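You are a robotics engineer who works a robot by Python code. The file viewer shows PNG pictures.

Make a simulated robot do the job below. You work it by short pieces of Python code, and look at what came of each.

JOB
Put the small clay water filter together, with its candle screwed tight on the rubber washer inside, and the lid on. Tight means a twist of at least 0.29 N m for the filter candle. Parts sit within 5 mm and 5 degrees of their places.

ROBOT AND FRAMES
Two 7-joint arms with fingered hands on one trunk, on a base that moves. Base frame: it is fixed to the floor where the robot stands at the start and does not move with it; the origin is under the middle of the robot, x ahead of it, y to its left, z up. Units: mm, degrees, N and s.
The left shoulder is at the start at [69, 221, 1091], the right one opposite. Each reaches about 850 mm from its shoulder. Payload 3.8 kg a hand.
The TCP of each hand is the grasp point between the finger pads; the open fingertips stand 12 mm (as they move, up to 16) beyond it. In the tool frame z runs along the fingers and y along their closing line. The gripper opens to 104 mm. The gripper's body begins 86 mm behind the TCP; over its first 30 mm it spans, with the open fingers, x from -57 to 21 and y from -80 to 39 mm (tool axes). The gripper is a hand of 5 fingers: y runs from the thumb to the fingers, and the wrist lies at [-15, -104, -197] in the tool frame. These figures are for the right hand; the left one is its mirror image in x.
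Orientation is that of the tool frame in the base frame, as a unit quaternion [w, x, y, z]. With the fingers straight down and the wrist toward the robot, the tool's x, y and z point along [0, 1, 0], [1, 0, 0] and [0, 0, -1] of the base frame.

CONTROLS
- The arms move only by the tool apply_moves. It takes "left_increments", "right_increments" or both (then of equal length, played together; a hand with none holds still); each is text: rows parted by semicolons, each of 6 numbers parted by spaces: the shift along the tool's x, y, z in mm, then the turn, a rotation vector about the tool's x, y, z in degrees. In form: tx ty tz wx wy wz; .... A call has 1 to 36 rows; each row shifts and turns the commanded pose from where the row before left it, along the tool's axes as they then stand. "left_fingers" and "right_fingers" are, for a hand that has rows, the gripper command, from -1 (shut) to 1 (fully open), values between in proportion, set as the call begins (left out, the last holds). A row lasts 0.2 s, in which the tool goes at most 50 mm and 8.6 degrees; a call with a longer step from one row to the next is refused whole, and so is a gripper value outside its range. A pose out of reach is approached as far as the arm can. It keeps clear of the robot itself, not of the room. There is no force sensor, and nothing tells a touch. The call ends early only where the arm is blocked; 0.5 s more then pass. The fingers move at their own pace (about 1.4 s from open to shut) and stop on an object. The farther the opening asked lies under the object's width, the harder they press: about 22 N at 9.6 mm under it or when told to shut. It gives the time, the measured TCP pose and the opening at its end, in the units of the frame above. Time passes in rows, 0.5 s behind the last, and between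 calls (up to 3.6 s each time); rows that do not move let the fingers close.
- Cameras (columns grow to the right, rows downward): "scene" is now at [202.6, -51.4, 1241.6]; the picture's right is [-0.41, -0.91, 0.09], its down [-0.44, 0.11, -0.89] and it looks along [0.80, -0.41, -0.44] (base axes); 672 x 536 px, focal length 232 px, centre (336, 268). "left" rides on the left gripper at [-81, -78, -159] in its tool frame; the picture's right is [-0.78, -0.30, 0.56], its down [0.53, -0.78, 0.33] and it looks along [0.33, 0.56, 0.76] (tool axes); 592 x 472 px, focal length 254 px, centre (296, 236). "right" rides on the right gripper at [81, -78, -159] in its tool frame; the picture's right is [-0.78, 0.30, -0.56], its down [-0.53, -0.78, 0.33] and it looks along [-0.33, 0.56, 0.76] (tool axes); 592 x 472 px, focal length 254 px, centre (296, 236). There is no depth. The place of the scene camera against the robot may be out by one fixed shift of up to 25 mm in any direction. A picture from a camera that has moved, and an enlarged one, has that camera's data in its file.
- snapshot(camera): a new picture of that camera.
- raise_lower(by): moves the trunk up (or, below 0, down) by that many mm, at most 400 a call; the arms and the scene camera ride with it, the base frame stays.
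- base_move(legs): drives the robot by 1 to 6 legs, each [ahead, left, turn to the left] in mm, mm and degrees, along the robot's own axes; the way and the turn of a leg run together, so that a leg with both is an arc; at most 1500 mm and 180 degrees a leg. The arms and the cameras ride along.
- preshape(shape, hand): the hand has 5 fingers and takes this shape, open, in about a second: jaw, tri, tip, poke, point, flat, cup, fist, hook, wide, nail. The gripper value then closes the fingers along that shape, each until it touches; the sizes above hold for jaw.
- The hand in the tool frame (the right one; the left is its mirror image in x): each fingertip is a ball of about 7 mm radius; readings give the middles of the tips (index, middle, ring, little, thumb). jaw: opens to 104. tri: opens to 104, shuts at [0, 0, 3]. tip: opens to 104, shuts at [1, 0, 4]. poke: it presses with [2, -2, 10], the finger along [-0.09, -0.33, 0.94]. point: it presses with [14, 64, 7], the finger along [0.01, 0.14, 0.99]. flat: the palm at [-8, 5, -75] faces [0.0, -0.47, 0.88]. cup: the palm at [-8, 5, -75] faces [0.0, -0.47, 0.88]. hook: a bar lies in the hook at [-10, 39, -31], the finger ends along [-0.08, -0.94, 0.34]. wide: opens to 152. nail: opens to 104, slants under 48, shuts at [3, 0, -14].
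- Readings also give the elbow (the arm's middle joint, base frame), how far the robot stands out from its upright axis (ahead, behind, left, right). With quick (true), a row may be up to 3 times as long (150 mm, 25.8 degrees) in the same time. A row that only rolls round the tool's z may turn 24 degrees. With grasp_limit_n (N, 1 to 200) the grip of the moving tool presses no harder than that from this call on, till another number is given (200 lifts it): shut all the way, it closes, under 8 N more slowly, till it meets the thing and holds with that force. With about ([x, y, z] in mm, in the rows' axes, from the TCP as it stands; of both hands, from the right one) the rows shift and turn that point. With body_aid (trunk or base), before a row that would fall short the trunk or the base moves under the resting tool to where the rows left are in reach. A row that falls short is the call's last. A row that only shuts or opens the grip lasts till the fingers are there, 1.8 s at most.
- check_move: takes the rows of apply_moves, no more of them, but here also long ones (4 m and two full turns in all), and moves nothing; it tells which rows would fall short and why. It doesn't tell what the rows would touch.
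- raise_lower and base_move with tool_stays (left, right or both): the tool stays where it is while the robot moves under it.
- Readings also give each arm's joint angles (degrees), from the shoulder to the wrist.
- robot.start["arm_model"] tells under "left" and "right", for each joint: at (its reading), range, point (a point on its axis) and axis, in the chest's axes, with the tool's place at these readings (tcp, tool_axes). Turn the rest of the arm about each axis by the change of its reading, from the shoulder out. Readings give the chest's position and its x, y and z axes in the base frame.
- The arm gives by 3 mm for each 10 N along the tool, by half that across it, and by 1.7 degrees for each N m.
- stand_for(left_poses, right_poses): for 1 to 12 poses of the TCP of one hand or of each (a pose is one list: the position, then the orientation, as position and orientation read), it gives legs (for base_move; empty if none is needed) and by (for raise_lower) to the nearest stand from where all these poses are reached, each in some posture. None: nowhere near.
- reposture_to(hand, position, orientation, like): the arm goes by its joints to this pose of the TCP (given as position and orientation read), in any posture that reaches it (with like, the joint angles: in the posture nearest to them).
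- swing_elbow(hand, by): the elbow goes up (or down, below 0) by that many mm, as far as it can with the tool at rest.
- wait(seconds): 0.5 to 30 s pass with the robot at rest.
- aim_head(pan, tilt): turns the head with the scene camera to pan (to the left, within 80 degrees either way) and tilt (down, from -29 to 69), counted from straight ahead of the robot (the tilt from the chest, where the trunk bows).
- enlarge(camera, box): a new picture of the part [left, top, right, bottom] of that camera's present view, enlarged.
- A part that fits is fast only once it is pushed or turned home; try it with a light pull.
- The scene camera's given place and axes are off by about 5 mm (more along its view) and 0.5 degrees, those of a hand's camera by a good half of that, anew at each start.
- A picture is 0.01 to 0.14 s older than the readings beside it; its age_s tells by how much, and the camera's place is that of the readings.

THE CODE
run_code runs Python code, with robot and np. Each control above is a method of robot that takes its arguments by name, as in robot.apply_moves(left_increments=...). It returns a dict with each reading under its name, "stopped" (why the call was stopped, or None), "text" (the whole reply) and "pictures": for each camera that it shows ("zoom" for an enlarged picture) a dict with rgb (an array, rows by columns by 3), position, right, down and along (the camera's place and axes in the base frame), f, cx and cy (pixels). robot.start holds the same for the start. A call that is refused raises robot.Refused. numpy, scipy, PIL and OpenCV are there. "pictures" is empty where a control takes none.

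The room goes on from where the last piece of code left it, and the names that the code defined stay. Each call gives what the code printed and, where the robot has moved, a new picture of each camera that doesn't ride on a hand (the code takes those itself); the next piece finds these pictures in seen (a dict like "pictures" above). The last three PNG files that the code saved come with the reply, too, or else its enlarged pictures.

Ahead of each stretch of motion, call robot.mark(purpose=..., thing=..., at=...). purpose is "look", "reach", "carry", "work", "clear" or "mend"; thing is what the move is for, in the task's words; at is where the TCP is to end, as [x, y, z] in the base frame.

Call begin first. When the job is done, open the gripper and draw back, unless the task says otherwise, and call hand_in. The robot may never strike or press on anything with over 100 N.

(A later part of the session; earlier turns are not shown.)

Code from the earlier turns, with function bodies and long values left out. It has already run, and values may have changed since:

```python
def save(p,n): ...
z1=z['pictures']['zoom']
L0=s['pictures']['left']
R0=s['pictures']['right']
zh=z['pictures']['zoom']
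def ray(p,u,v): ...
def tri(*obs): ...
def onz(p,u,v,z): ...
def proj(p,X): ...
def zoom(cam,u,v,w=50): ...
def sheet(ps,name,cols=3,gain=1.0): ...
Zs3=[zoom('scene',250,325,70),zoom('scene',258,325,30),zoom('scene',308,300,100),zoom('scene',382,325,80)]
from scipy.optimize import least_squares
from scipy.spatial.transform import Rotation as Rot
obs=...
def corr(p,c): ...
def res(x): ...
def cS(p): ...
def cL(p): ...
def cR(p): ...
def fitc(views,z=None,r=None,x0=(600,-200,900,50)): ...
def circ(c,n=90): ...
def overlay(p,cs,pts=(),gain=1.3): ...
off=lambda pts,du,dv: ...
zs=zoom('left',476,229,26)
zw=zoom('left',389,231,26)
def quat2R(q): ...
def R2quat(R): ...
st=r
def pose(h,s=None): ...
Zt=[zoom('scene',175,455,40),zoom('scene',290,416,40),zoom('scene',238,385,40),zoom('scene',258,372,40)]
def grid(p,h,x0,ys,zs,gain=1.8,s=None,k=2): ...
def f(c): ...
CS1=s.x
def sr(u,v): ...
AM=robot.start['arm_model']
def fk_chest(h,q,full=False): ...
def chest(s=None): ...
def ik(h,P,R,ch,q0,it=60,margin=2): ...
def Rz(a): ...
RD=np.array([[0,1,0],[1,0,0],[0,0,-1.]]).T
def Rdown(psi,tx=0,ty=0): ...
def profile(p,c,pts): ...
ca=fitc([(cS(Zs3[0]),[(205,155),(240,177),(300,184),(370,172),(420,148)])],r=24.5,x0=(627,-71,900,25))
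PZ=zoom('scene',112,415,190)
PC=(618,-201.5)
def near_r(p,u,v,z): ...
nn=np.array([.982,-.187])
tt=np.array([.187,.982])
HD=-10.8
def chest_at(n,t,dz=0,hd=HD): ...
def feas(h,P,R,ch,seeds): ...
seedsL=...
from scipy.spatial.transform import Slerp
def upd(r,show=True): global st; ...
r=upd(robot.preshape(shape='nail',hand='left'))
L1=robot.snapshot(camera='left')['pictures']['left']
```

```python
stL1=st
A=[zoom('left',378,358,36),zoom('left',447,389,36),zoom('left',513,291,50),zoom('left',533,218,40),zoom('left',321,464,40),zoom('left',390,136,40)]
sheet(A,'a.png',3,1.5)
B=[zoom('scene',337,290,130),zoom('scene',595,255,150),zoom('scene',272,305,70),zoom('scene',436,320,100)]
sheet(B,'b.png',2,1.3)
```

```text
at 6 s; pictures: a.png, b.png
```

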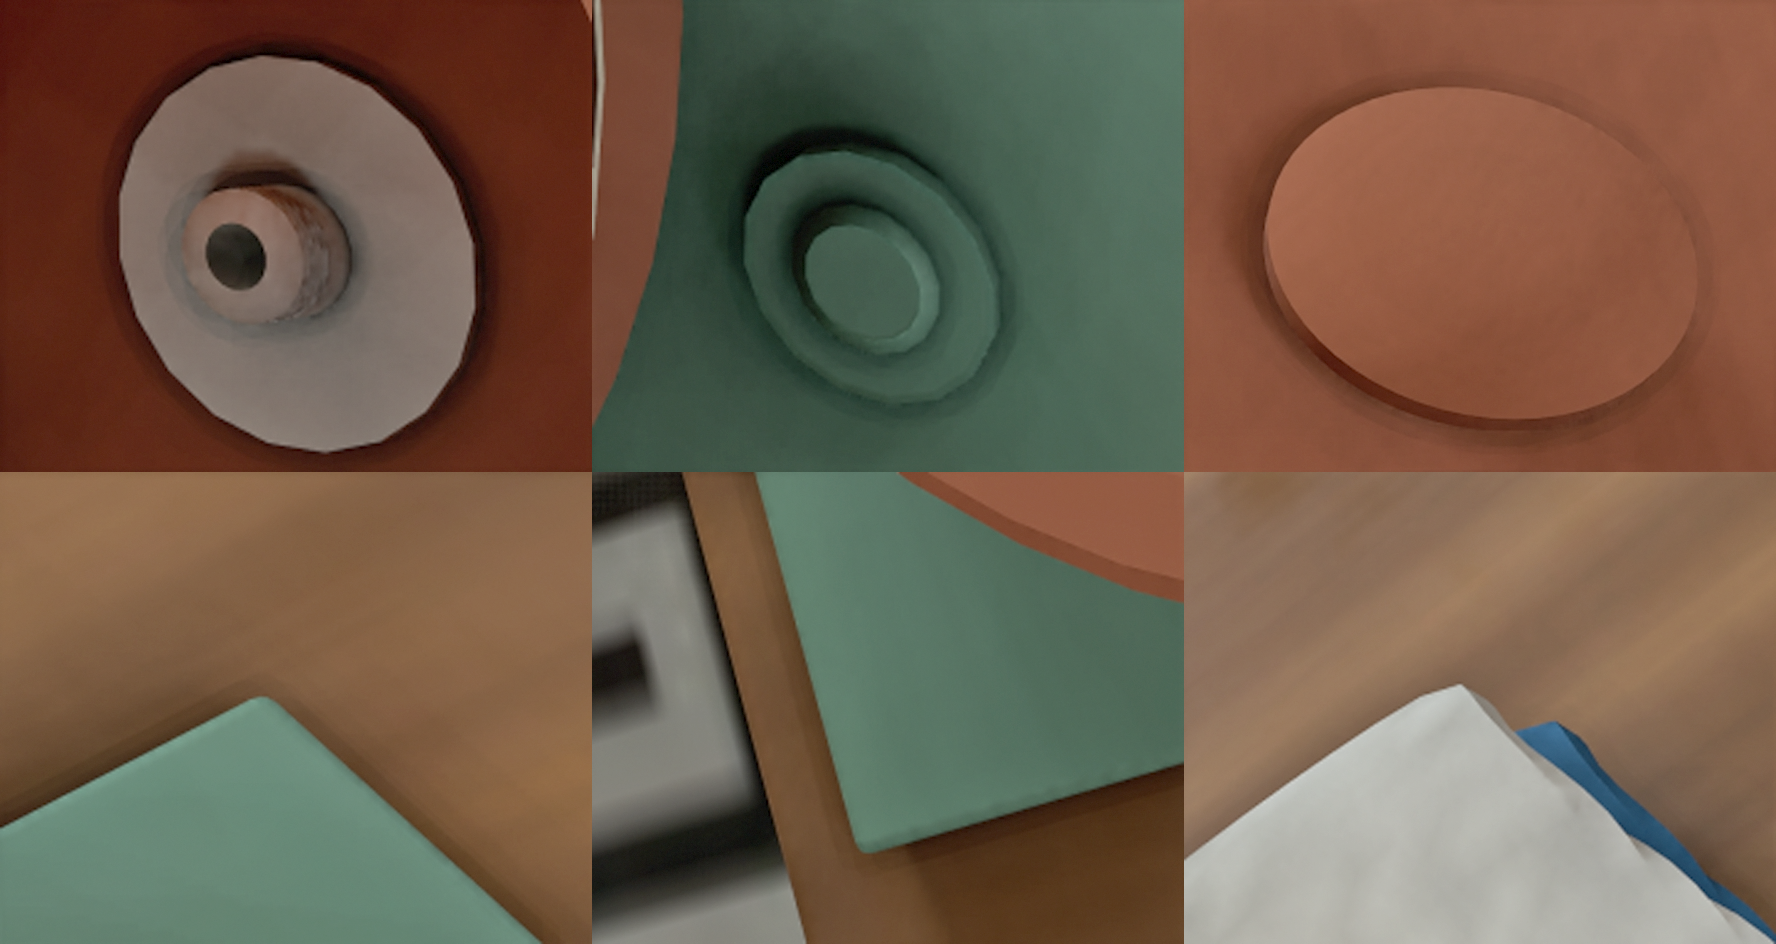

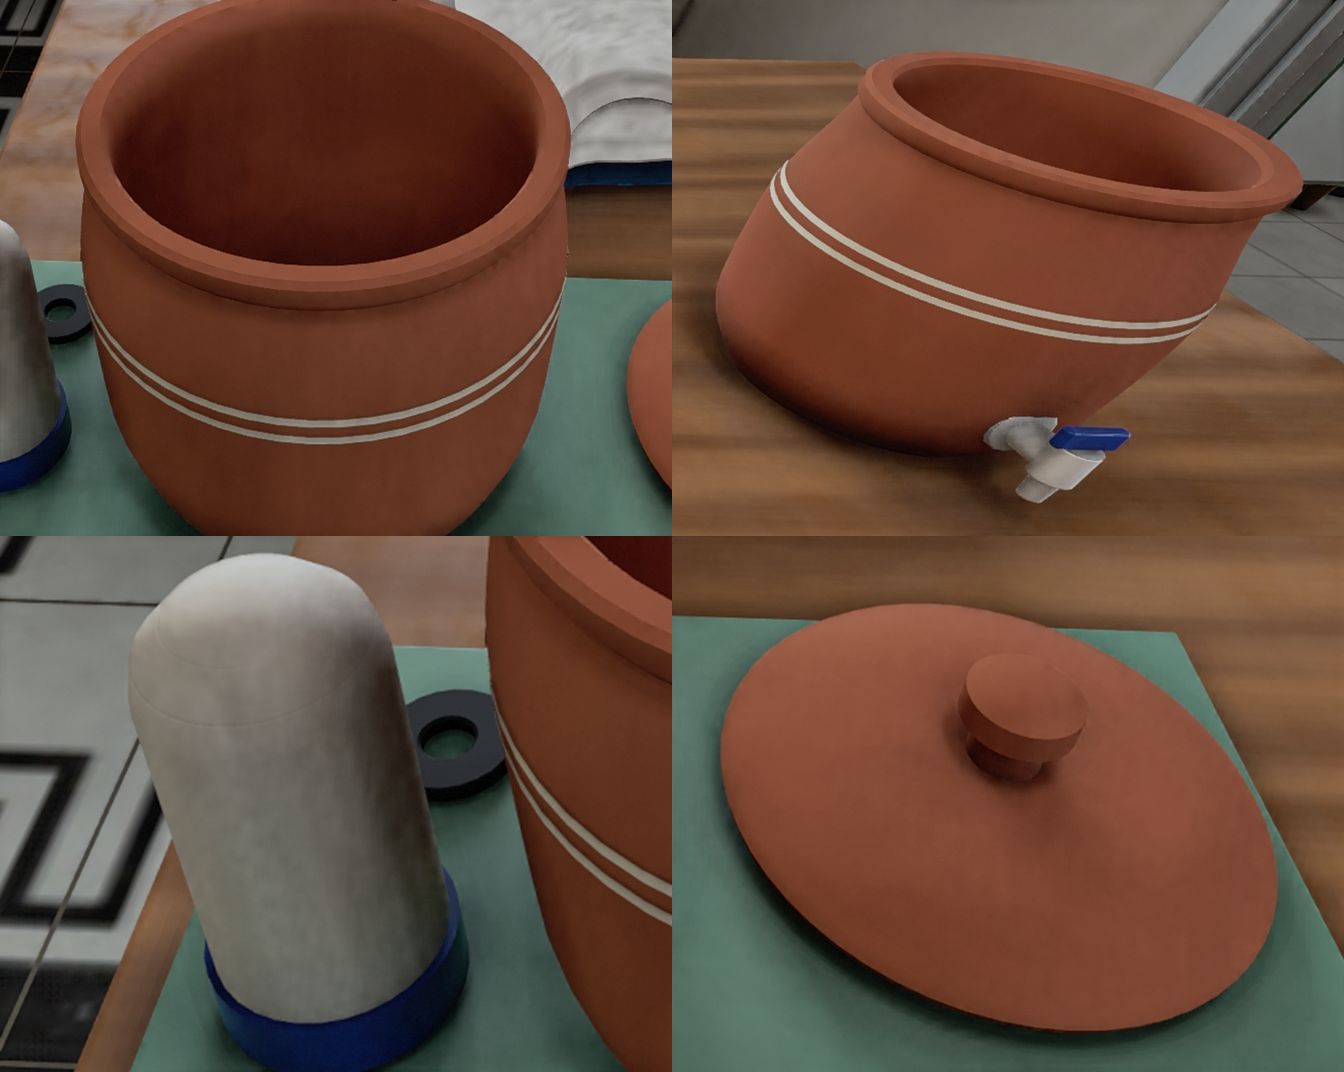

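```python
def Cm(p):return np.c_[p['right'],p['down'],p['along']]
def mount(p,c,e=None):
    q=dict(p);M=Cm(p);q['position']=np.array(p['position'])+M@c[:3]
    M=M@Rot.from_rotvec(np.radians(c[3:6])).as_matrix()
    if e is not None:
        q['position']=q['position']+e[:3];M=Rot.from_rotvec(np.radians(e[3:6])).as_matrix()@M
    q['right'],q['down'],q['along']=M.T;return q
OB={k:[({'S':'S0','L':'L0','R':'R0'}[c],p,u,v) for c,p,u,v in v_] for k,v_ in obs.items()}
def add(n,view,p,u,v):OB.setdefault(n,[]).append((view,p,u,v))
add('peg','S1',Zt[0],353,219);add('mNR','S1',Zt[1],389,268);add('knob','S1',Zt[2],343,206);add('mFR','S1',Zt[3],310,243)
add('stub','L0',zs,292,191);add('stub','L1',A[0],236,257)
add('plate','L0',zs,301,261);add('plate','L1',A[0],297,253)
add('peg','L1',A[1],864-592,283);add('knob','L1',A[2],1482-1184,252);add('mFR','L1',A[3],263,695-472);add('mNL','L1',A[4],861-592,852-472);add('cloth','L1',A[5],1462-1184,684-472)
add('washer','L0',zw,957-672,257);add('washer','S2',B[2],448,737-536)
add('knob','S2',B[3],1026-672,696-536);add('mFR','S2',B[3],1177-672,632-536)
B2=[zoom('scene',369,347,40),zoom('scene',240,364,40),zoom('scene',500,375,40),zoom('scene',298,204,40)]
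sheet(B2,'a.png',2,1.3)
```

```text
at 6 s; pictures: a.png
```

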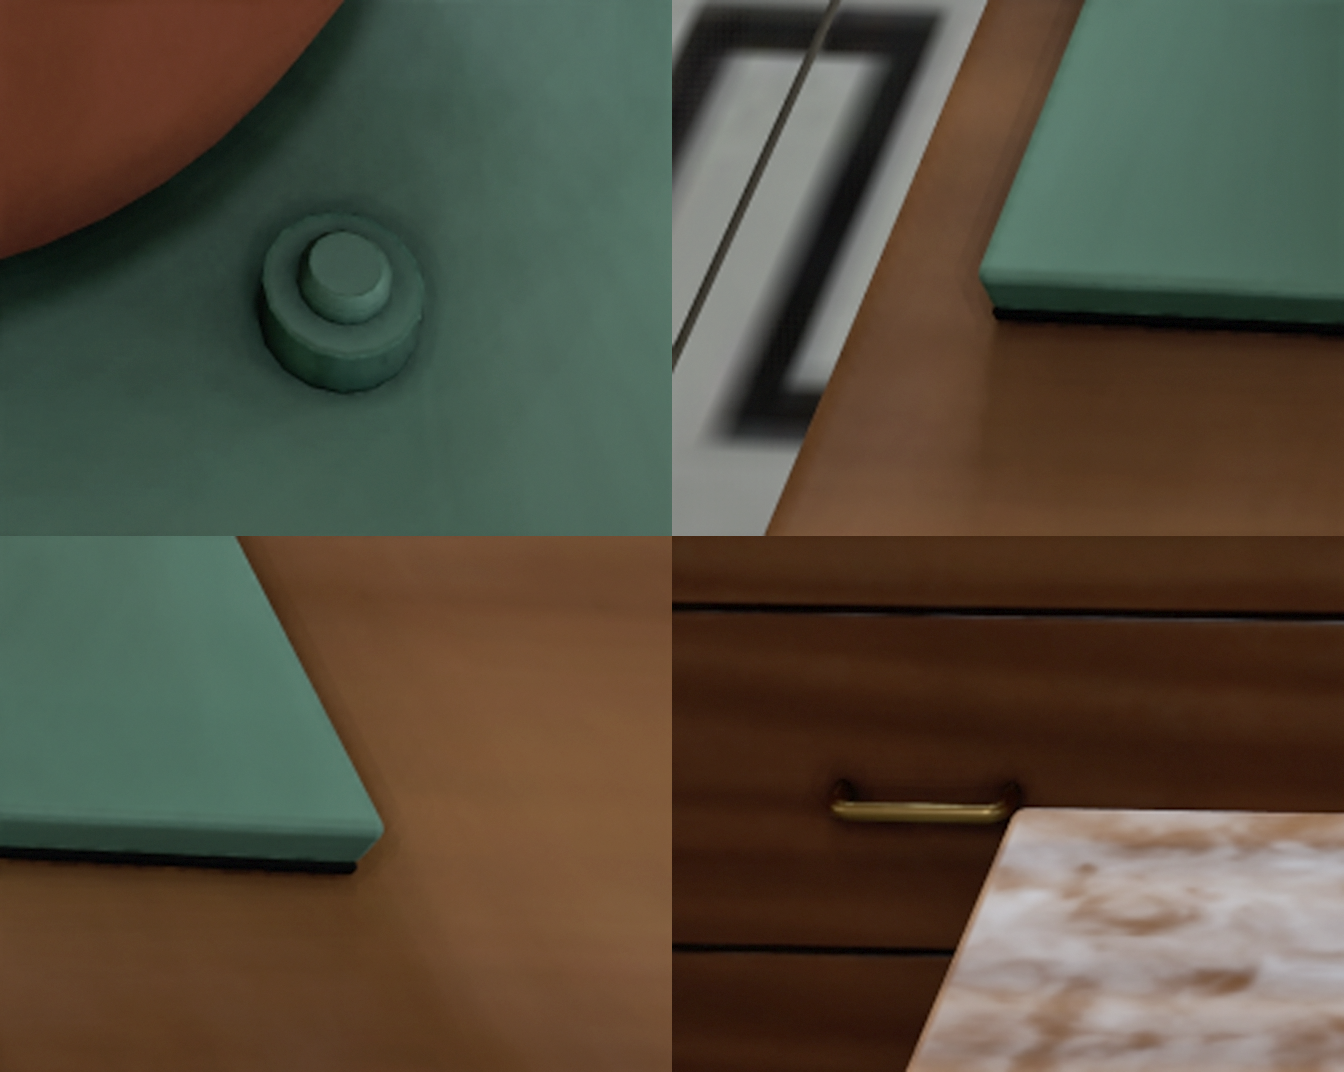

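```python
add('peg','S2',B2[0],348,263);add('mNL','S2',B2[1],981-672,273);add('mNR','S2',B2[2],382,830-536);add('tFL','S2',B2[3],1016-672,809-536)
def bundle(show=True):
    global MC,EV,XP,SH
    nm=[n for n in OB if len(OB[n])>=2];views=sorted({o[0] for n in nm for o in OB[n]})
    X0=np.array([tri(*[o[1:] for o in OB[n]])[0] for n in nm]);nv=len(views)
    def un(x):
        M={'S':x[0:6],'L':x[6:12],'R':x[12:18]};sh=x[18:21]
        E={v:x[21+6*i:27+6*i]+(np.r_[sh,0,0,0] if v[0]=='S' else 0) for i,v in enumerate(views)}
        return M,sh,E,x[21+6*nv:].reshape(-1,3)
    def f(x):
        M,sh,E,X=un(x);r=[]
        for n,P in zip(nm,X):
            for vw,p,u,v in OB[n]:
                r+=list((proj(mount(p,M[vw[0]],E[vw]),P)[0]-[u,v])/p['f']/(0.001 if n not in('cloth','tNL','tFL') else 0.002))
        r+=list(M['S']/[4,4,7,.4,.4,.4])+list(M['L']/[2,2,3.5,.25,.25,.25])+list(M['R']/[2,2,3.5,.25,.25,.25])+list(sh/12)
        for i,v in enumerate(views):r+=list(x[21+6*i:27+6*i]/([1,1,1,.1,.1,.1] if v[0]=='S' else [.4,.4,.4,.06,.06,.06]))
        g=lambda n:X[nm.index(n)]
        r+=[(g('mNL')[2]-g('mNR')[2])/.5,(g('mFR')[2]-g('mNR')[2])/.5,(g('tFL')[2]-g('tNL')[2])/1.5]+list((g('stub')-g('plate'))[:2]/.2)
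        return np.array(r)
    s=least_squares(f,np.r_[np.zeros(21+6*nv),X0.ravel()])
    MC,SH,EV,X=un(s.x);XP=dict(zip(nm,X))
    if show:
        for c in MC:print(c,MC[c].round(2))
        print('shift',SH.round(1),'max res',np.abs(s.fun).max().round(1),'rms',s.fun.std().round(2))
        for n in XP:print(n,XP[n].round(1))
bundle()
def cam(p,c,view=None):
    return mount(p,MC[c],EV[view] if view in EV else (np.r_[SH,0,0,0] if c=='S' else None))
print('washer t',fitc([(cam(B[2],'S','S2'),off([(430,786),(465,783),(490,770)],0,536))],r=16.7,z=XP['washer'][2],x0=(694,-90,821,16.7)))
for zz in(815,816,817,818):print(zz,np.linalg.norm(onz(cam(B[2],'S','S2'),445,801-536,zz)[:2]-XP['washer'][:2]).round(1))
CMD={h:pose(h) for h in('left','right')}
def interp(wps,n,ease=True):
    # smooth path through waypoints [(P,R)], n rows
    Ps=np.array([w[0] for w in wps],float);Rs=Rot.from_matrix([w[1] for w in wps])
    d=[max(np.linalg.norm(Ps[i+1]-Ps[i]),np.degrees((Rs[i].inv()*Rs[i+1]).magnitude())*4,1e-6) for i in range(len(wps)-1)]
    s=np.r_[0,np.cumsum(d)];s/=s[-1]
    u=np.arange(1,n+1)/n
    if ease and n>3:
        v=np.minimum(1,np.minimum(np.arange(1,n+1),np.arange(n,0,-1))/min(3,n/2));u=np.cumsum(v)/v.sum()
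    u=np.clip(u,0,1)
    from scipy.interpolate import PchipInterpolator
    PP=PchipInterpolator(s,Ps)(u);RR=Slerp(s,Rs)(u).as_matrix()
    return list(zip(PP,RR))
def rows(start,poses):
    P,R=start;out=[]
    for Q,S in poses:
        out.append(np.r_[R.T@(Q-P),np.degrees(Rot.from_matrix(R.T@S).as_rotvec())]);P,R=Q,S
    return np.array(out)
def txt(a):return '; '.join(' '.join('%.3f'%x for x in r_) for r_ in a)
def plan(h,wps,v=35,w=7.5,n=None,start=None):
    start=start or CMD[h]
    for k in ([n] if n else range(1,80)):
        ps=interp([start]+[(np.array(a,float),b) for a,b in wps],k);a=rows(start,ps)
        if n or (np.linalg.norm(a[:,:3],axis=1).max()<=v and np.linalg.norm(a[:,3:],axis=1).max()<=w):return ps
def chk(h,ps):
    print(robot.check_move(**{h+'_increments':txt(rows(CMD[h],ps))})['text'])
def run(L=None,Rr=None,show=True,**kw):
    n=max(len(x) for x in(L,Rr) if x)
    for h,ps in(('left',L),('right',Rr)):
        if ps:
            ps=list(ps)+[ps[-1]]*(n-len(ps));kw[h+'_increments']=txt(rows(CMD[h],ps))
    r=robot.apply_moves(**kw);upd(r,False)
    for h,ps in(('left',L),('right',Rr)):
        if ps:
            CMD[h]=ps[-1] if not r['stopped'] else pose(h)
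            P,R=pose(h)
            if show:print(h,'t',r['clock'],'stopped',r['stopped'],'P',P,'err',(P-ps[-1][0]).round(1),'rot err',np.degrees(Rot.from_matrix(R@ps[-1][1].T).as_rotvec()).round(2),'gap',r[h+'_finger_gap'],'\n  tips',r[h+'_fingertips'],'\n  J',r[h+'_joint angles'],'elbow',r[h+'_elbow'],'chest',r['chest position'])
    return r
def gv(mm,mx=104):return float(np.clip(2*mm/mx-1,-1,1))
WS=XP['washer'].copy()
ps=plan('left',[((690,-110,1050),Rdown(-55)),((WS[0],WS[1],960),Rdown(-62))]);print(len(ps));chk('left',ps)
chk('left',plan('left',[((690,-110,1050),Rdown(-55)),((WS[0],WS[1],960),Rdown(-62)),((WS[0],WS[1],815),Rdown(-62))]))
```

```text
S [ 0.81  0.3  -2.56 -0.3   0.24 -0.23]
L [-0.54 -0.42  1.44  0.16  0.17 -0.13]
R [-0.12  0.95 -1.83 -0.02  0.04 -0.05]
shift [-6.1  4.2 -5.5] max res 0.9 rms 0.31
peg [ 539.5 -256.1  825.2]
mNL [545.5 -14.1 812.9]
mNR [ 457.9 -473.   812.8]
mFR [ 652.9 -510.5  812.7]
knob [ 586.2 -404.3  868.7]
tFL [1255.6 -131.8  803.5]
cloth [ 931.3 -491.   841.6]
tNL [514.2   8.9 803.4]
stub [ 618.8 -201.6  843.7]
plate [ 618.8 -201.6  825. ]
washer [695.8 -90.9 818.5]
washer t (array([696.4, -90.9, 818.5,  16.7]), np.float64(0.25))
815 17.7
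816 18.6
817 19.6
818 20.5
12
every row is in reach
left fingertips at the last pose, as now bent (base frame): [[722.0, -143.0, 957.0], [702.0, -83.0, 1006.0], [716.0, -73.0, 1011.0], [724.0, -65.0, 1016.0], [668.0, -39.0, 958.0]]
every row is in reach
left fingertips at the last pose, as now bent (base frame): [[722.0, -143.0, 812.0], [702.0, -84.0, 861.0], [716.0, -73.0, 866.0], [724.0, -65.0, 871.0], [668.0, -39.0, 813.0]]
at 6 s; pictures: scene
```

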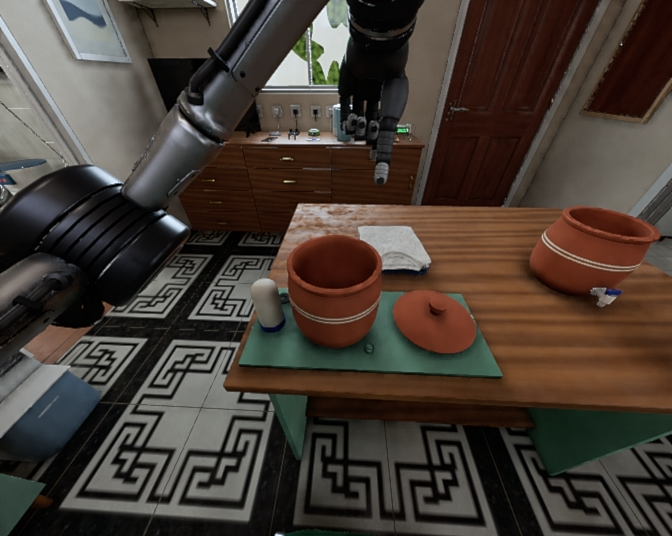

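```python
robot.mark(purpose='reach',thing='rubber washer',at=[696,-91,820])
ps=plan('left',[((690,-110,1050),Rdown(-55)),((WS[0],WS[1],930),Rdown(-62))])
run(ps,left_fingers=gv(44))
stL2=st
L2=robot.snapshot(camera='left')['pictures']['left']
def zat(camn,X,w,full=None):
    full=full or robot.snapshot(camera=camn)['pictures'][camn]
    u,v=proj(full,X)[0];return zoom(camn,u,v,w)
P,R=pose('left');T=np.array(st['left_fingertips'])
C=[L2,zat('left',XP['washer'],60,L2),zat('left',P+R@(T[0]+T[4])/2,130,L2)]
C[2]=overlay(cam(C[2],'L'),[],[P+R@T[0],P+R@T[4]],1.0)
sheet(C,'a.png',3,1.4)
```

```text
left t 9.7 stopped None P [695.9 -91.8 930. ] err [ 0.1 -0.9  0. ] rot err [ 0.08  0.14 -0.23] gap 44.3 
  tips [[-1.3, 28.9, -13.7], [9.1, -3.3, -47.2], [24.4, -6.5, -54.5], [35.8, -8.8, -62.2], [-1.0, -30.1, -14.1]] 
  J [68.6, 44.5, -40.1, 100.1, 76.0, -80.7, -10.0] elbow [450.3, 220.2, 986.9] chest [143.2, -137.8, 1097.8]
at 10 s; pictures: scene, a.png
```

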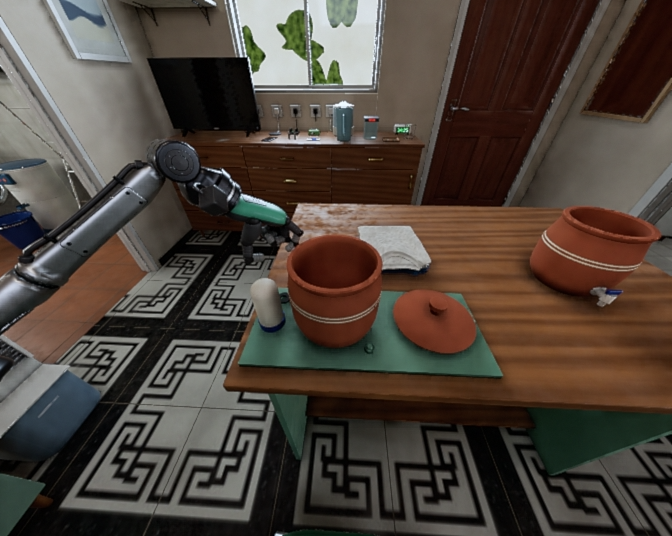

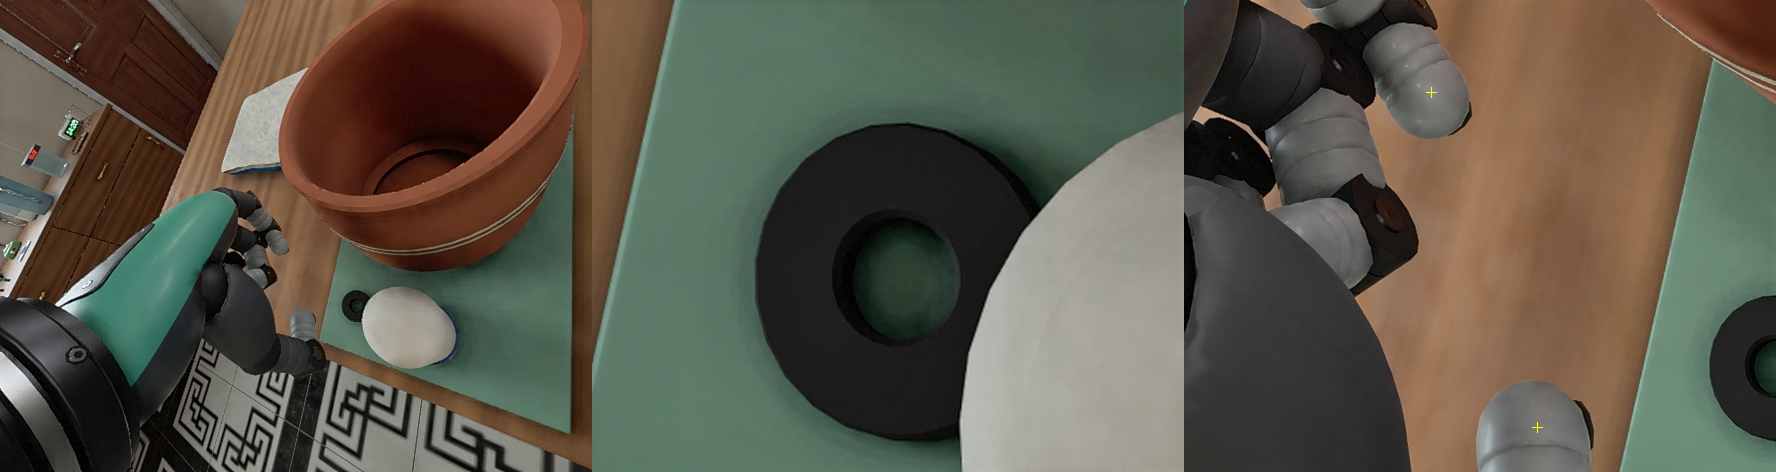

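```python
add('washer','L2',C[1],896-592,277)
C2=[zoom('left',323,341,40),zoom('left',570,431,40),zoom('left',355,305,40)]
sheet(C2,'b.png',3,1.6)
H2=robot.enlarge(camera='scene',box=[170,160,330,290])['pictures']['zoom']
grid(cam(H2,'S','S2'),'left',0,range(-120,81,20),range(-180,21,20),gain=2.0).save('a.png')
```

```text
at 10 s; pictures: b.png, a.png
```

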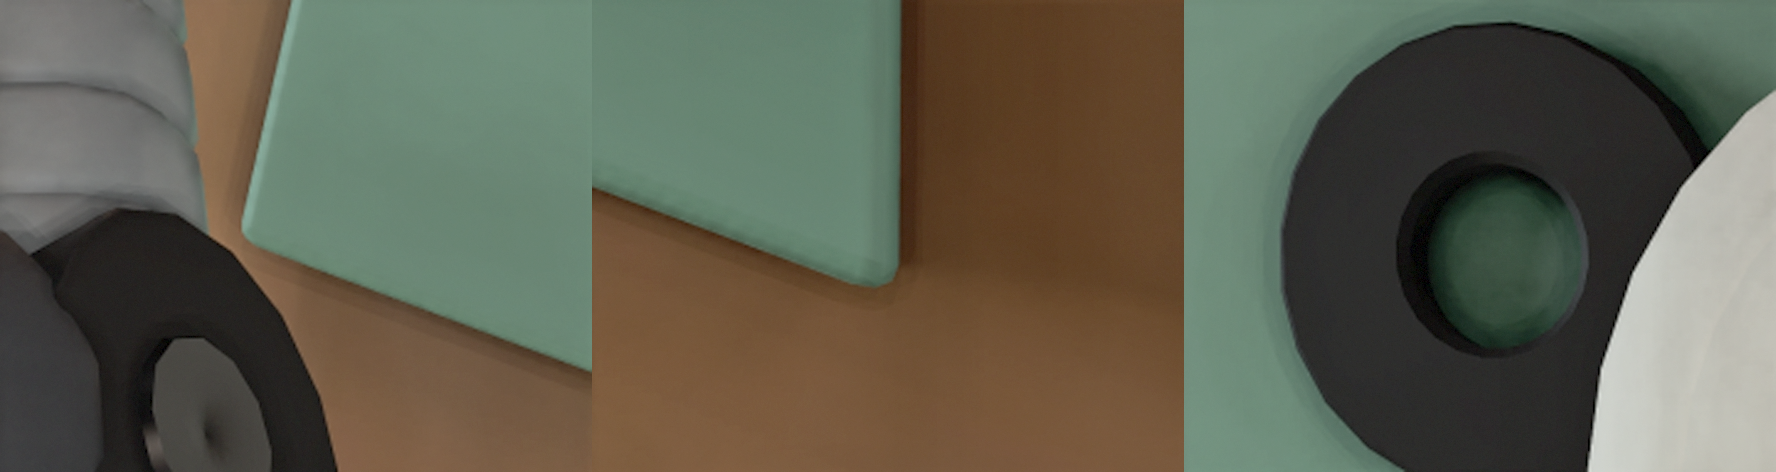

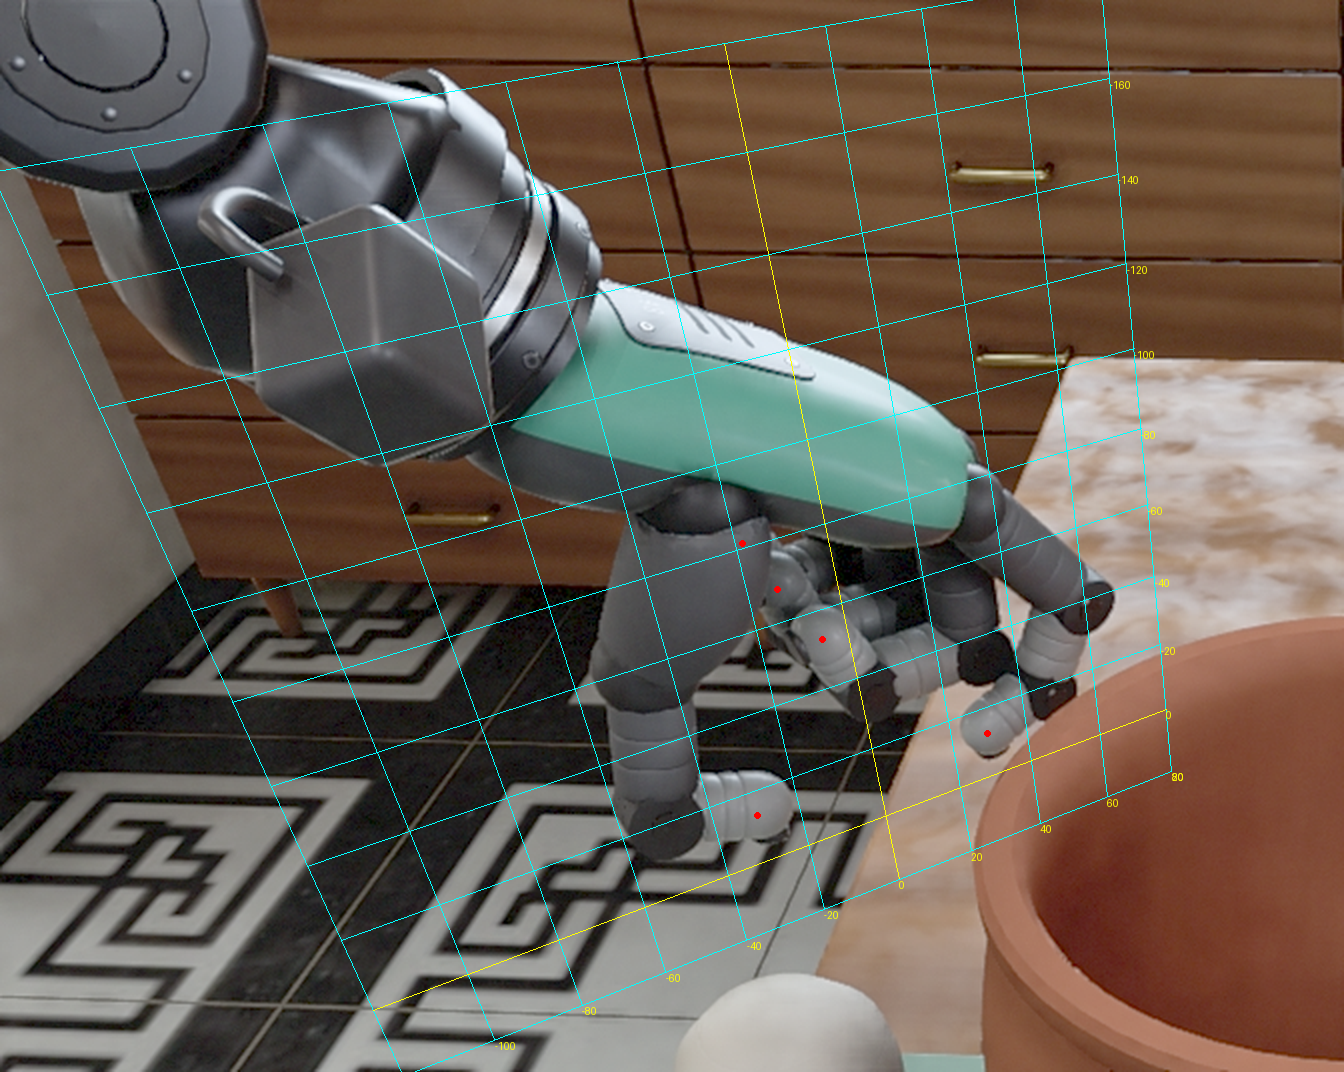

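```python
OB['washer'][-1]=('L2',C2[2],1492-1184,254)
add('mNL','L2',C2[1],897-592,286) if False else None
bundle()
WS=XP['washer'].copy()
upd(robot.preshape(shape='tip',hand='left'))
ps=plan('left',[((WS[0],WS[1],912),Rdown(-62))],n=5)
ps+=plan('left',[((WS[0],WS[1],852),Rdown(-62))],n=5,start=ps[-1])
print(st['left_fingertips'])
```

```text
S [ 1.03  0.11 -2.58 -0.29  0.22 -0.24]
L [-1.24 -0.53  2.66  0.16  0.12 -0.13]
R [-0.34  0.54 -1.38  0.01  0.01 -0.05]
shift [-5.6  5.7 -6.2] max res 0.9 rms 0.31
peg [ 540.8 -255.1  823.6]
mNL [546.7 -12.5 811.3]
mNR [ 459.  -472.5  811.2]
mFR [ 654.6 -510.1  811.1]
knob [ 587.6 -403.6  867.3]
tFL [1258.8 -130.2  801.9]
cloth [ 933.8 -490.5  839.9]
tNL [515.3  10.5 801.8]
stub [ 620.3 -200.4  842.3]
plate [ 620.2 -200.5  823.5]
washer [697.5 -89.4 816.8]
t 10.6 stopped None base [110.8, -133.9, -10.8]
left [696.1 -91.9 930.5] q [-0.001, 0.971, 0.24, -0.001] gap 98.3 tip J [68.7, 44.4, -40.1, 100.0, 76.0, -80.8, -10.0]
right [ 358.  -676.2 1200.8] q [0.0, 0.771, 0.637, 0.0] gap 103.8 jaw J [24.1, 88.1, 50.0, 98.5, 92.1, -115.2, 7.8]
[[-0.7, 57.8, 2.2], [9.1, -3.3, -47.2], [24.4, -6.5, -54.5], [35.8, -8.8, -62.2], [-0.3, -58.2, 2.2]]
at 11 s; pictures: scene
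```

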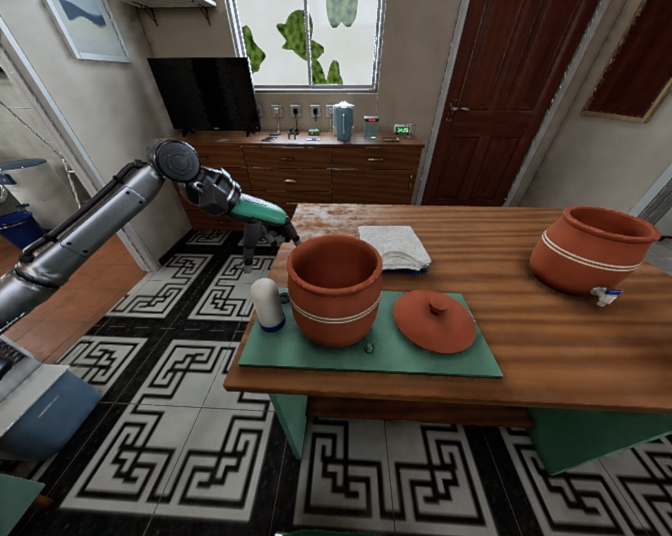

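```python
PSW=-67
ps=plan('left',[((697,-89.5,922),Rdown(-65))],n=4)
ps+=plan('left',[((697,-89.5,862),Rdown(PSW))],n=5,start=ps[-1])
run(ps,left_fingers=gv(46))
stL3=st
L3=robot.snapshot(camera='left')['pictures']['left']
P,R=pose('left');T=np.array(st['left_fingertips'])
D=[L3,zat('left',XP['washer'],60,L3),zat('left',P+R@T[0],50,L3),zat('left',P+R@T[4],50,L3)]
sheet([D[0],overlay(cam(D[1],'L'),[(*XP['washer'],16.7),(*XP['washer'],7.25)],[],1.0),overlay(cam(D[2],'L'),[],[P+R@T[0]],1.0),overlay(cam(D[3],'L'),[],[P+R@T[4]],1.0)],'a.png',2,1.5)
H3=robot.enlarge(camera='scene',box=[180,190,330,320])['pictures']['zoom']
grid(cam(H3,'S','S2'),'left',0,range(-120,81,20),range(-180,21,20),gain=2.0).save('b.png')
```

```text
left t 12.9 stopped None P [697.3 -91.  862.9] err [ 0.3 -1.5  0.9] rot err [0.09 0.14 0.18] gap 46.4 
  tips [[-1.0, 29.6, 3.6], [8.9, -3.2, -46.9], [24.2, -6.3, -55.1], [35.8, -8.8, -62.2], [0.0, -31.3, 3.3]] 
  J [61.5, 44.7, -41.3, 97.8, 75.6, -74.4, -19.0] elbow [438.3, 223.7, 960.6] chest [143.2, -137.7, 1097.8]
at 13 s; pictures: scene, a.png, b.png
```

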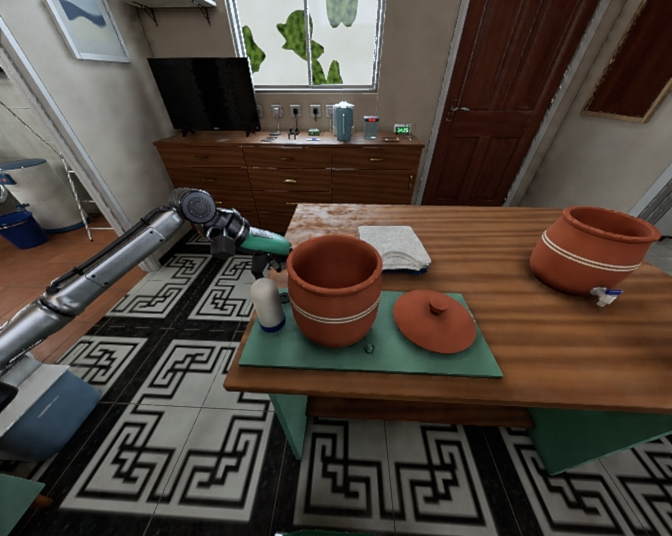

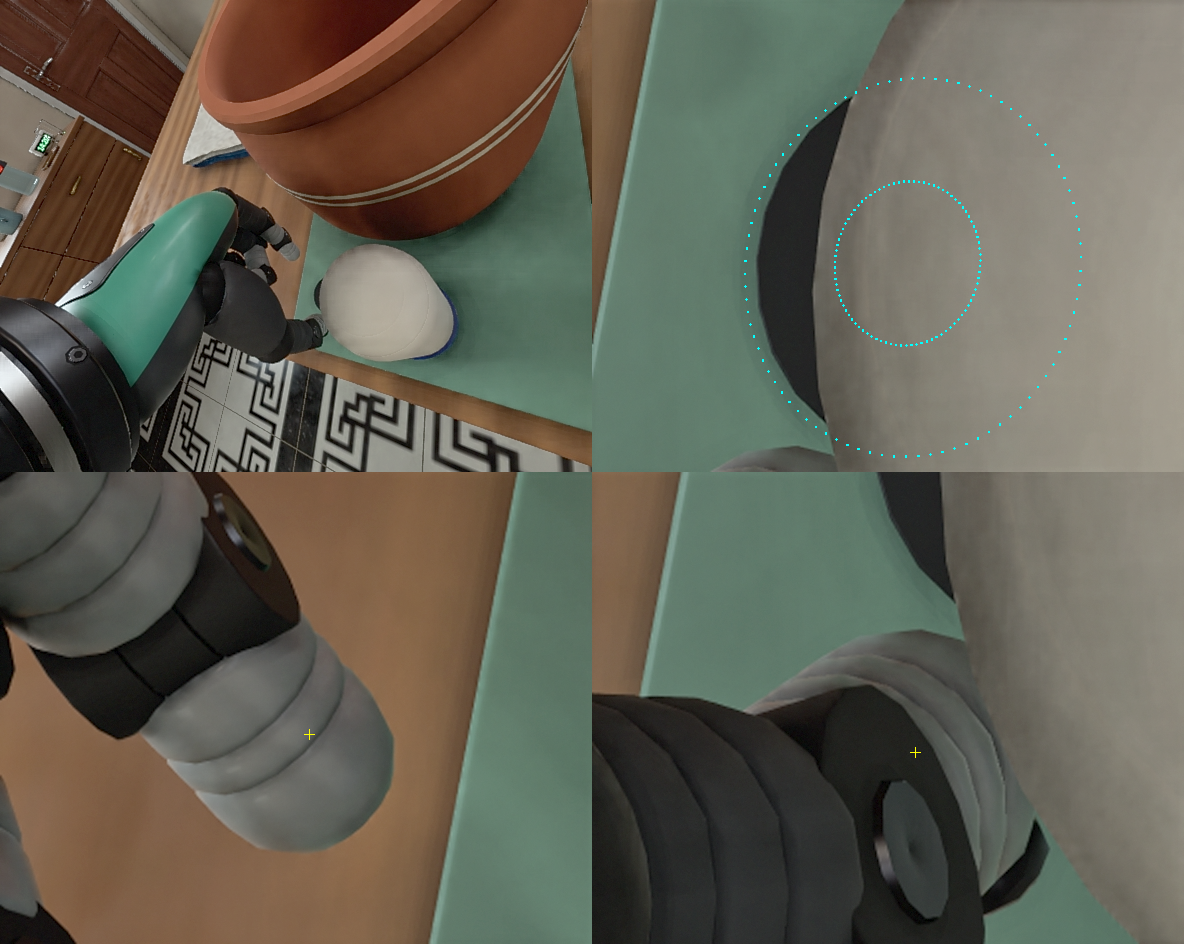

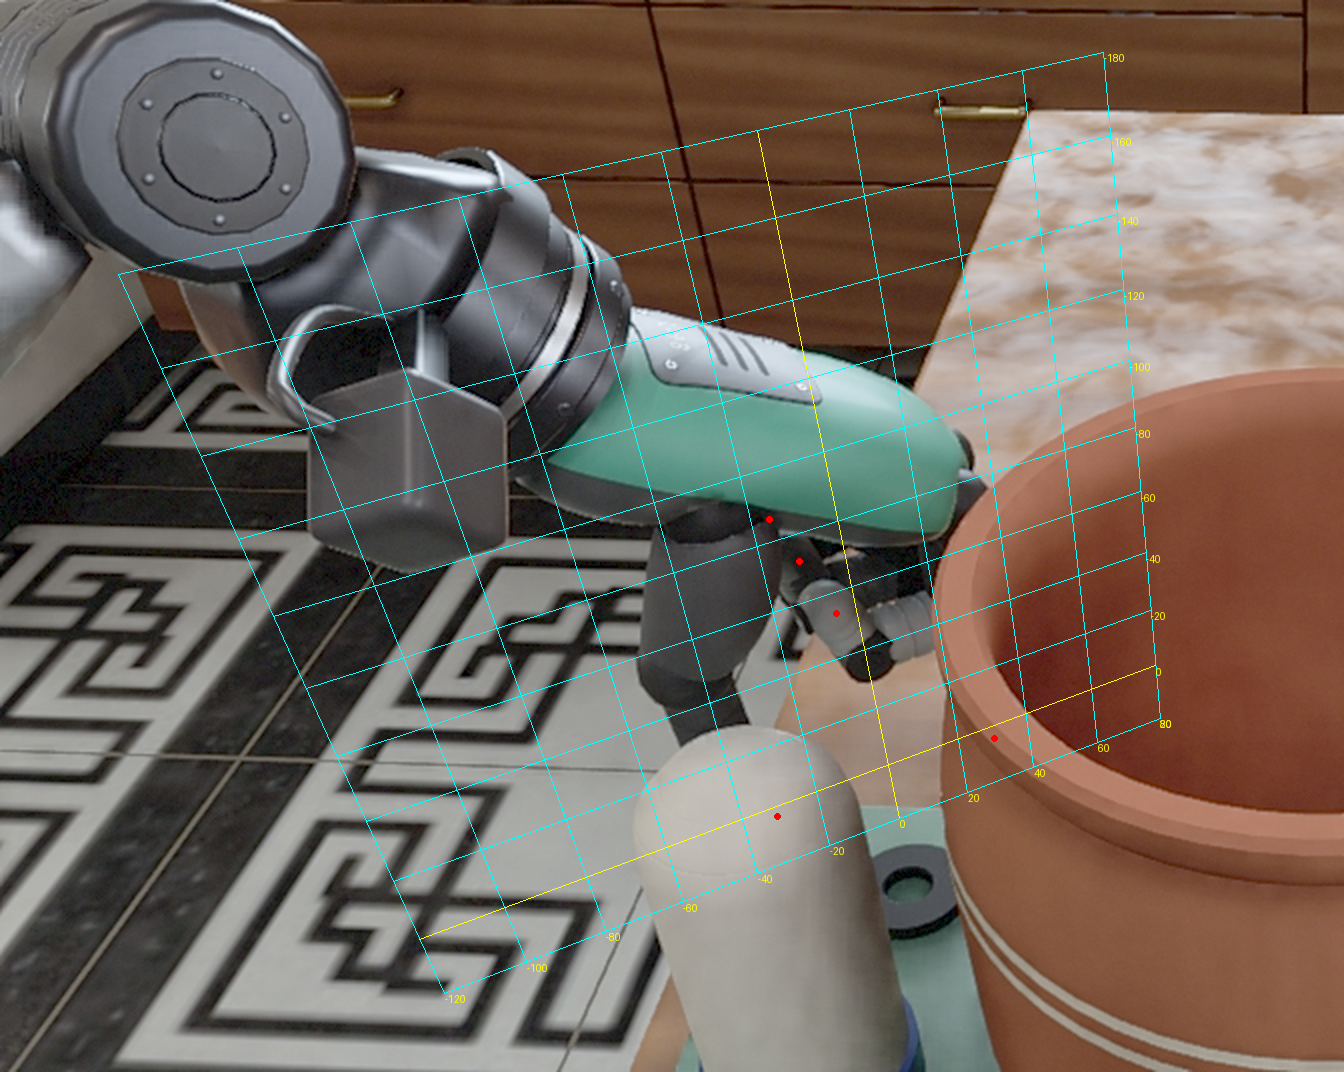

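```python
add('mFL','L0',zh,19,156);add('mFL','L2',C2[0],240,238)
KN=[];CI=[]
P2,R2=pose('left',stL2);T2=np.array(stL2['left_fingertips'])
Craw=dict(L2);Craw.update(f=C[2]['f'])
c2=zat('left',P+R@T[0],50,L3)  # present index tip
# nail-shape tips: undo the overlay's corrected camera by rebuilding the raw one
raw2=dict(C[2]);
for k in('position','right','down','along'):raw2[k]=L2[k]
KN+=[('L2',raw2,1428-1184,96,P2+R2@T2[0],.7),('L2',raw2,1534-1184,431,P2+R2@T2[4],.7),('L3',D[2],303,290,P+R@T[0],1.2)]
CI+=[('washer',16.7,'L3',D[1],off([(757,262),(765,205),(790,155),(825,118),(765,320),(790,380)],592,0)),
     ('washer',16.7,'L2',C2[2],off([(1282,250),(1320,125),(1400,45),(1500,22),(1325,400)],1184,0))]
def bundle(show=True,only=None):
    global MC,EV,XP,SH
    nm=[n for n in OB if len(OB[n])>=2];views=sorted({o[0] for n in nm for o in OB[n]}|{k[0] for k in KN}|{k[2] for k in CI})
    X0=np.array([tri(*[o[1:] for o in OB[n]])[0] for n in nm]);nv=len(views)
    def un(x):
        M={'S':x[0:6],'L':x[6:12],'R':x[12:18]};sh=x[18:21]
        E={v:x[21+6*i:27+6*i]+(np.r_[sh,0,0,0] if v[0]=='S' else 0) for i,v in enumerate(views)}
        return M,sh,E,x[21+6*nv:].reshape(-1,3)
    def f(x):
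        M,sh,E,X=un(x);r=[];g=lambda n:X[nm.index(n)]
        for n,P in zip(nm,X):
            for vw,p,u,v in OB[n]:
                r+=list((proj(mount(p,M[vw[0]],E[vw]),P)[0]-[u,v])/p['f']/(0.0008 if n not in('cloth','tNL','tFL','mFL','mNL','mNR','mFR') else 0.0016))
        for vw,p,u,v,Xk,sg in KN:
            q=mount(p,M[vw[0]],E[vw] if vw[0]=='S' else None);r+=list((proj(q,Xk)[0]-[u,v])/p['f']*np.linalg.norm(Xk-q['position'])/sg)
        for n,rad,vw,p,pts in CI:
            q=mount(p,M[vw[0]],E[vw]);c=g(n)
            r+=[(np.linalg.norm(onz(q,u,v,c[2])-c)-rad)/.5 for u,v in pts]
        r+=list(M['S']/[4,4,7,.4,.4,.4])+list(M['L']/[2,2,3.5,.25,.25,.25])+list(M['R']/[2,2,3.5,.25,.25,.25])+list(sh/12)
        for i,v in enumerate(views):r+=list(x[21+6*i:27+6*i]/([1,1,1,.1,.1,.1] if v[0]=='S' else [.4,.4,.4,.08,.08,.08]))
        r+=[(g('mNL')[2]-g('mNR')[2])/.5,(g('mFR')[2]-g('mNR')[2])/.5,(g('mFL')[2]-g('mNR')[2])/.5,(g('tFL')[2]-g('tNL')[2])/1.5]+list((g('stub')-g('plate'))[:2]/.2)
        return np.array(r)
    s=least_squares(f,np.r_[np.zeros(21+6*nv),X0.ravel()])
    MC,SH,EV,X=un(s.x);XP=dict(zip(nm,X))
    cov=np.linalg.inv(s.jac.T@s.jac);sd=np.sqrt(np.diag(cov))
    if show:
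        for c in MC:print(c,MC[c].round(2))
        print('sdL',sd[6:12].round(2),'shift',SH.round(1),'max res',np.abs(s.fun).max().round(1),'rms',s.fun.std().round(2))
        for i,n in enumerate(XP):
            if not only or n in only:print(n,XP[n].round(1),sd[21+6*nv+3*i:24+6*nv+3*i].round(1))
bundle()
```

```text
S [ 1.17  0.22 -2.08 -0.35  0.28 -0.28]
L [-0.36 -0.86  3.17  0.09  0.18 -0.11]
R [-0.19  1.31 -1.03 -0.06 -0.02 -0.06]
sdL [0.61 0.62 1.38 0.11 0.14 0.13] shift [-6.3  5.9 -6.5] max res 1.5 rms 0.36
peg [ 540.  -255.8  822.3] [0.8 0.8 1.6]
mNL [545.9 -13.  810. ] [0.9 0.9 1.8]
mNR [ 458.  -473.5  810. ] [1.2 1.5 1.8]
mFR [ 653.8 -511.   809.9] [1.3 1.5 1.8]
knob [ 587.  -404.5  865.9] [0.9 1.  1.6]
tFL [1257.2 -131.   800.2] [4.8 1.6 2.5]
cloth [ 933.6 -491.5  837.8] [2.5 1.8 2.2]
tNL [514.6  10.  800.3] [1.  1.  2.2]
stub [ 619.6 -201.   840.9] [0.8 0.7 1.7]
plate [ 619.5 -201.1  822.2] [0.8 0.7 1.8]
washer [696.7 -90.  815.3] [1.  0.6 1.9]
mFL [741.6 -49.9 810. ] [1.2 0.7 1.9]
at 13 s; pictures: 095_zoom.png
```

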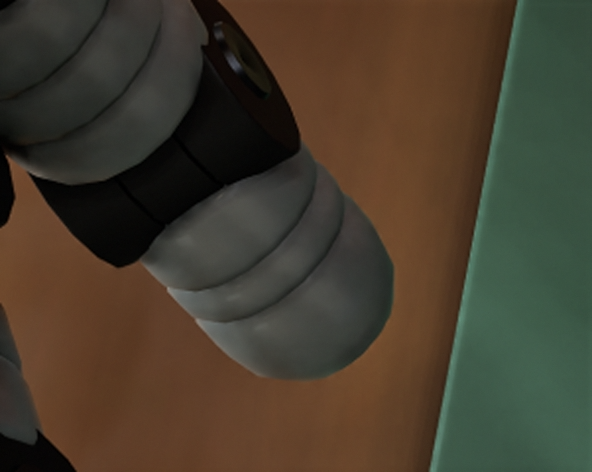

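```python
WS=XP['washer'].copy()
P,R=pose('left');e=P-CMD['left'][0];T=np.array(st['left_fingertips'])
mid=R@np.r_[(T[0]+T[4])[:2]/2,0]
tg=np.r_[WS[:2]-mid[:2]-e[:2]*0.8,820.0];print(tg)
ps=plan('left',[(tg+[0,0,6],Rdown(PSW))],n=5);ps+=[(tg+[0,0,3],Rdown(PSW)),(tg+[0,0,1],Rdown(PSW)),(tg,Rdown(PSW))]
run(ps)
L4=robot.snapshot(camera='left')['pictures']['left']
P,R=pose('left');T=np.array(st['left_fingertips'])
E_=[L4,zat('left',P+R@T[0],70,L4),zat('scene',WS,36)]
sheet(E_,'a.png',3,1.7)
```

```text
[697.23540355 -89.38197796 820.        ]
left t 14.7 stopped None P [698.8 -90.2 821.5] err [ 1.6 -0.8  1.5] rot err [-0.14  0.09  0.18] gap 46.4 
  tips [[-1.0, 29.6, 3.6], [8.9, -3.2, -46.9], [24.2, -6.3, -55.1], [35.8, -8.8, -62.2], [0.0, -31.3, 3.3]] 
  J [57.4, 44.4, -42.3, 96.4, 73.8, -69.8, -21.4] elbow [429.5, 225.5, 950.3] chest [142.7, -137.7, 1097.9]
at 15 s; pictures: scene
```

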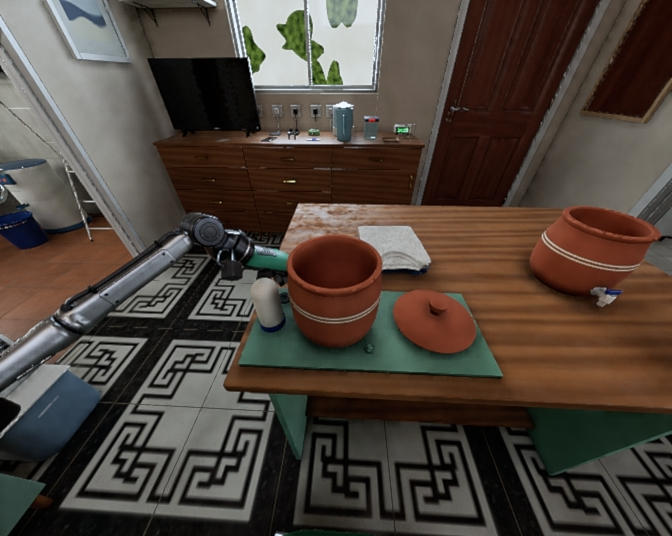

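View /workdir/runs/start0/a.png

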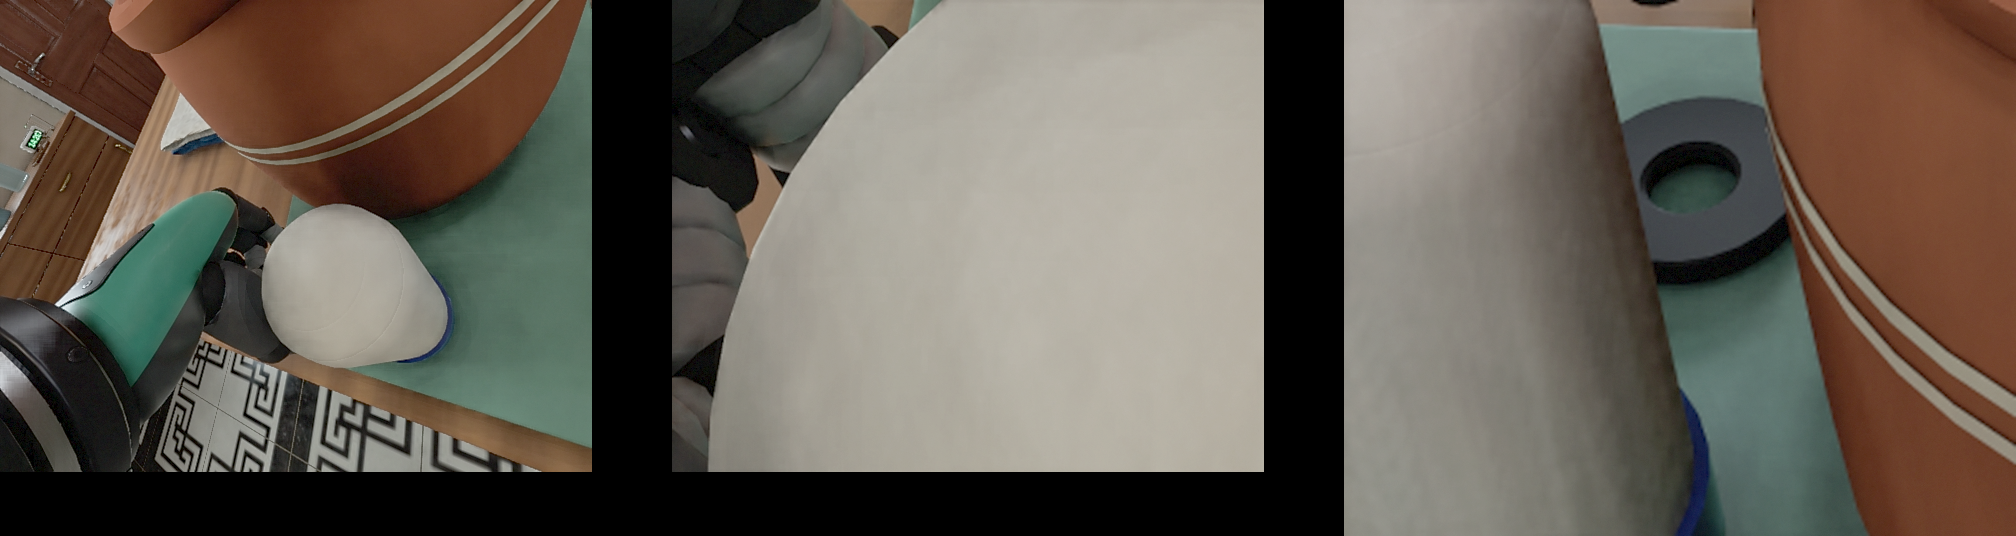

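```python
tg=CMD['left'][0]+np.array([-1.3,-.5,-2.0])
run([((tg+CMD['left'][0])/2,Rdown(PSW)),(tg,Rdown(PSW))])
```

```text
left t 15.3 stopped None P [698.4 -90.3 821.4] err [ 2.5 -0.4  3.4] rot err [-0.22 -0.05  0.18] gap 46.4 
  tips [[-1.0, 29.6, 3.6], [8.9, -3.2, -46.9], [24.2, -6.3, -55.1], [35.8, -8.8, -62.2], [0.0, -31.3, 3.3]] 
  J [57.3, 44.5, -42.3, 96.6, 73.7, -69.7, -21.3] elbow [429.5, 225.5, 950.3] chest [142.5, -137.7, 1097.9]
at 15 s; pictures: scene
```

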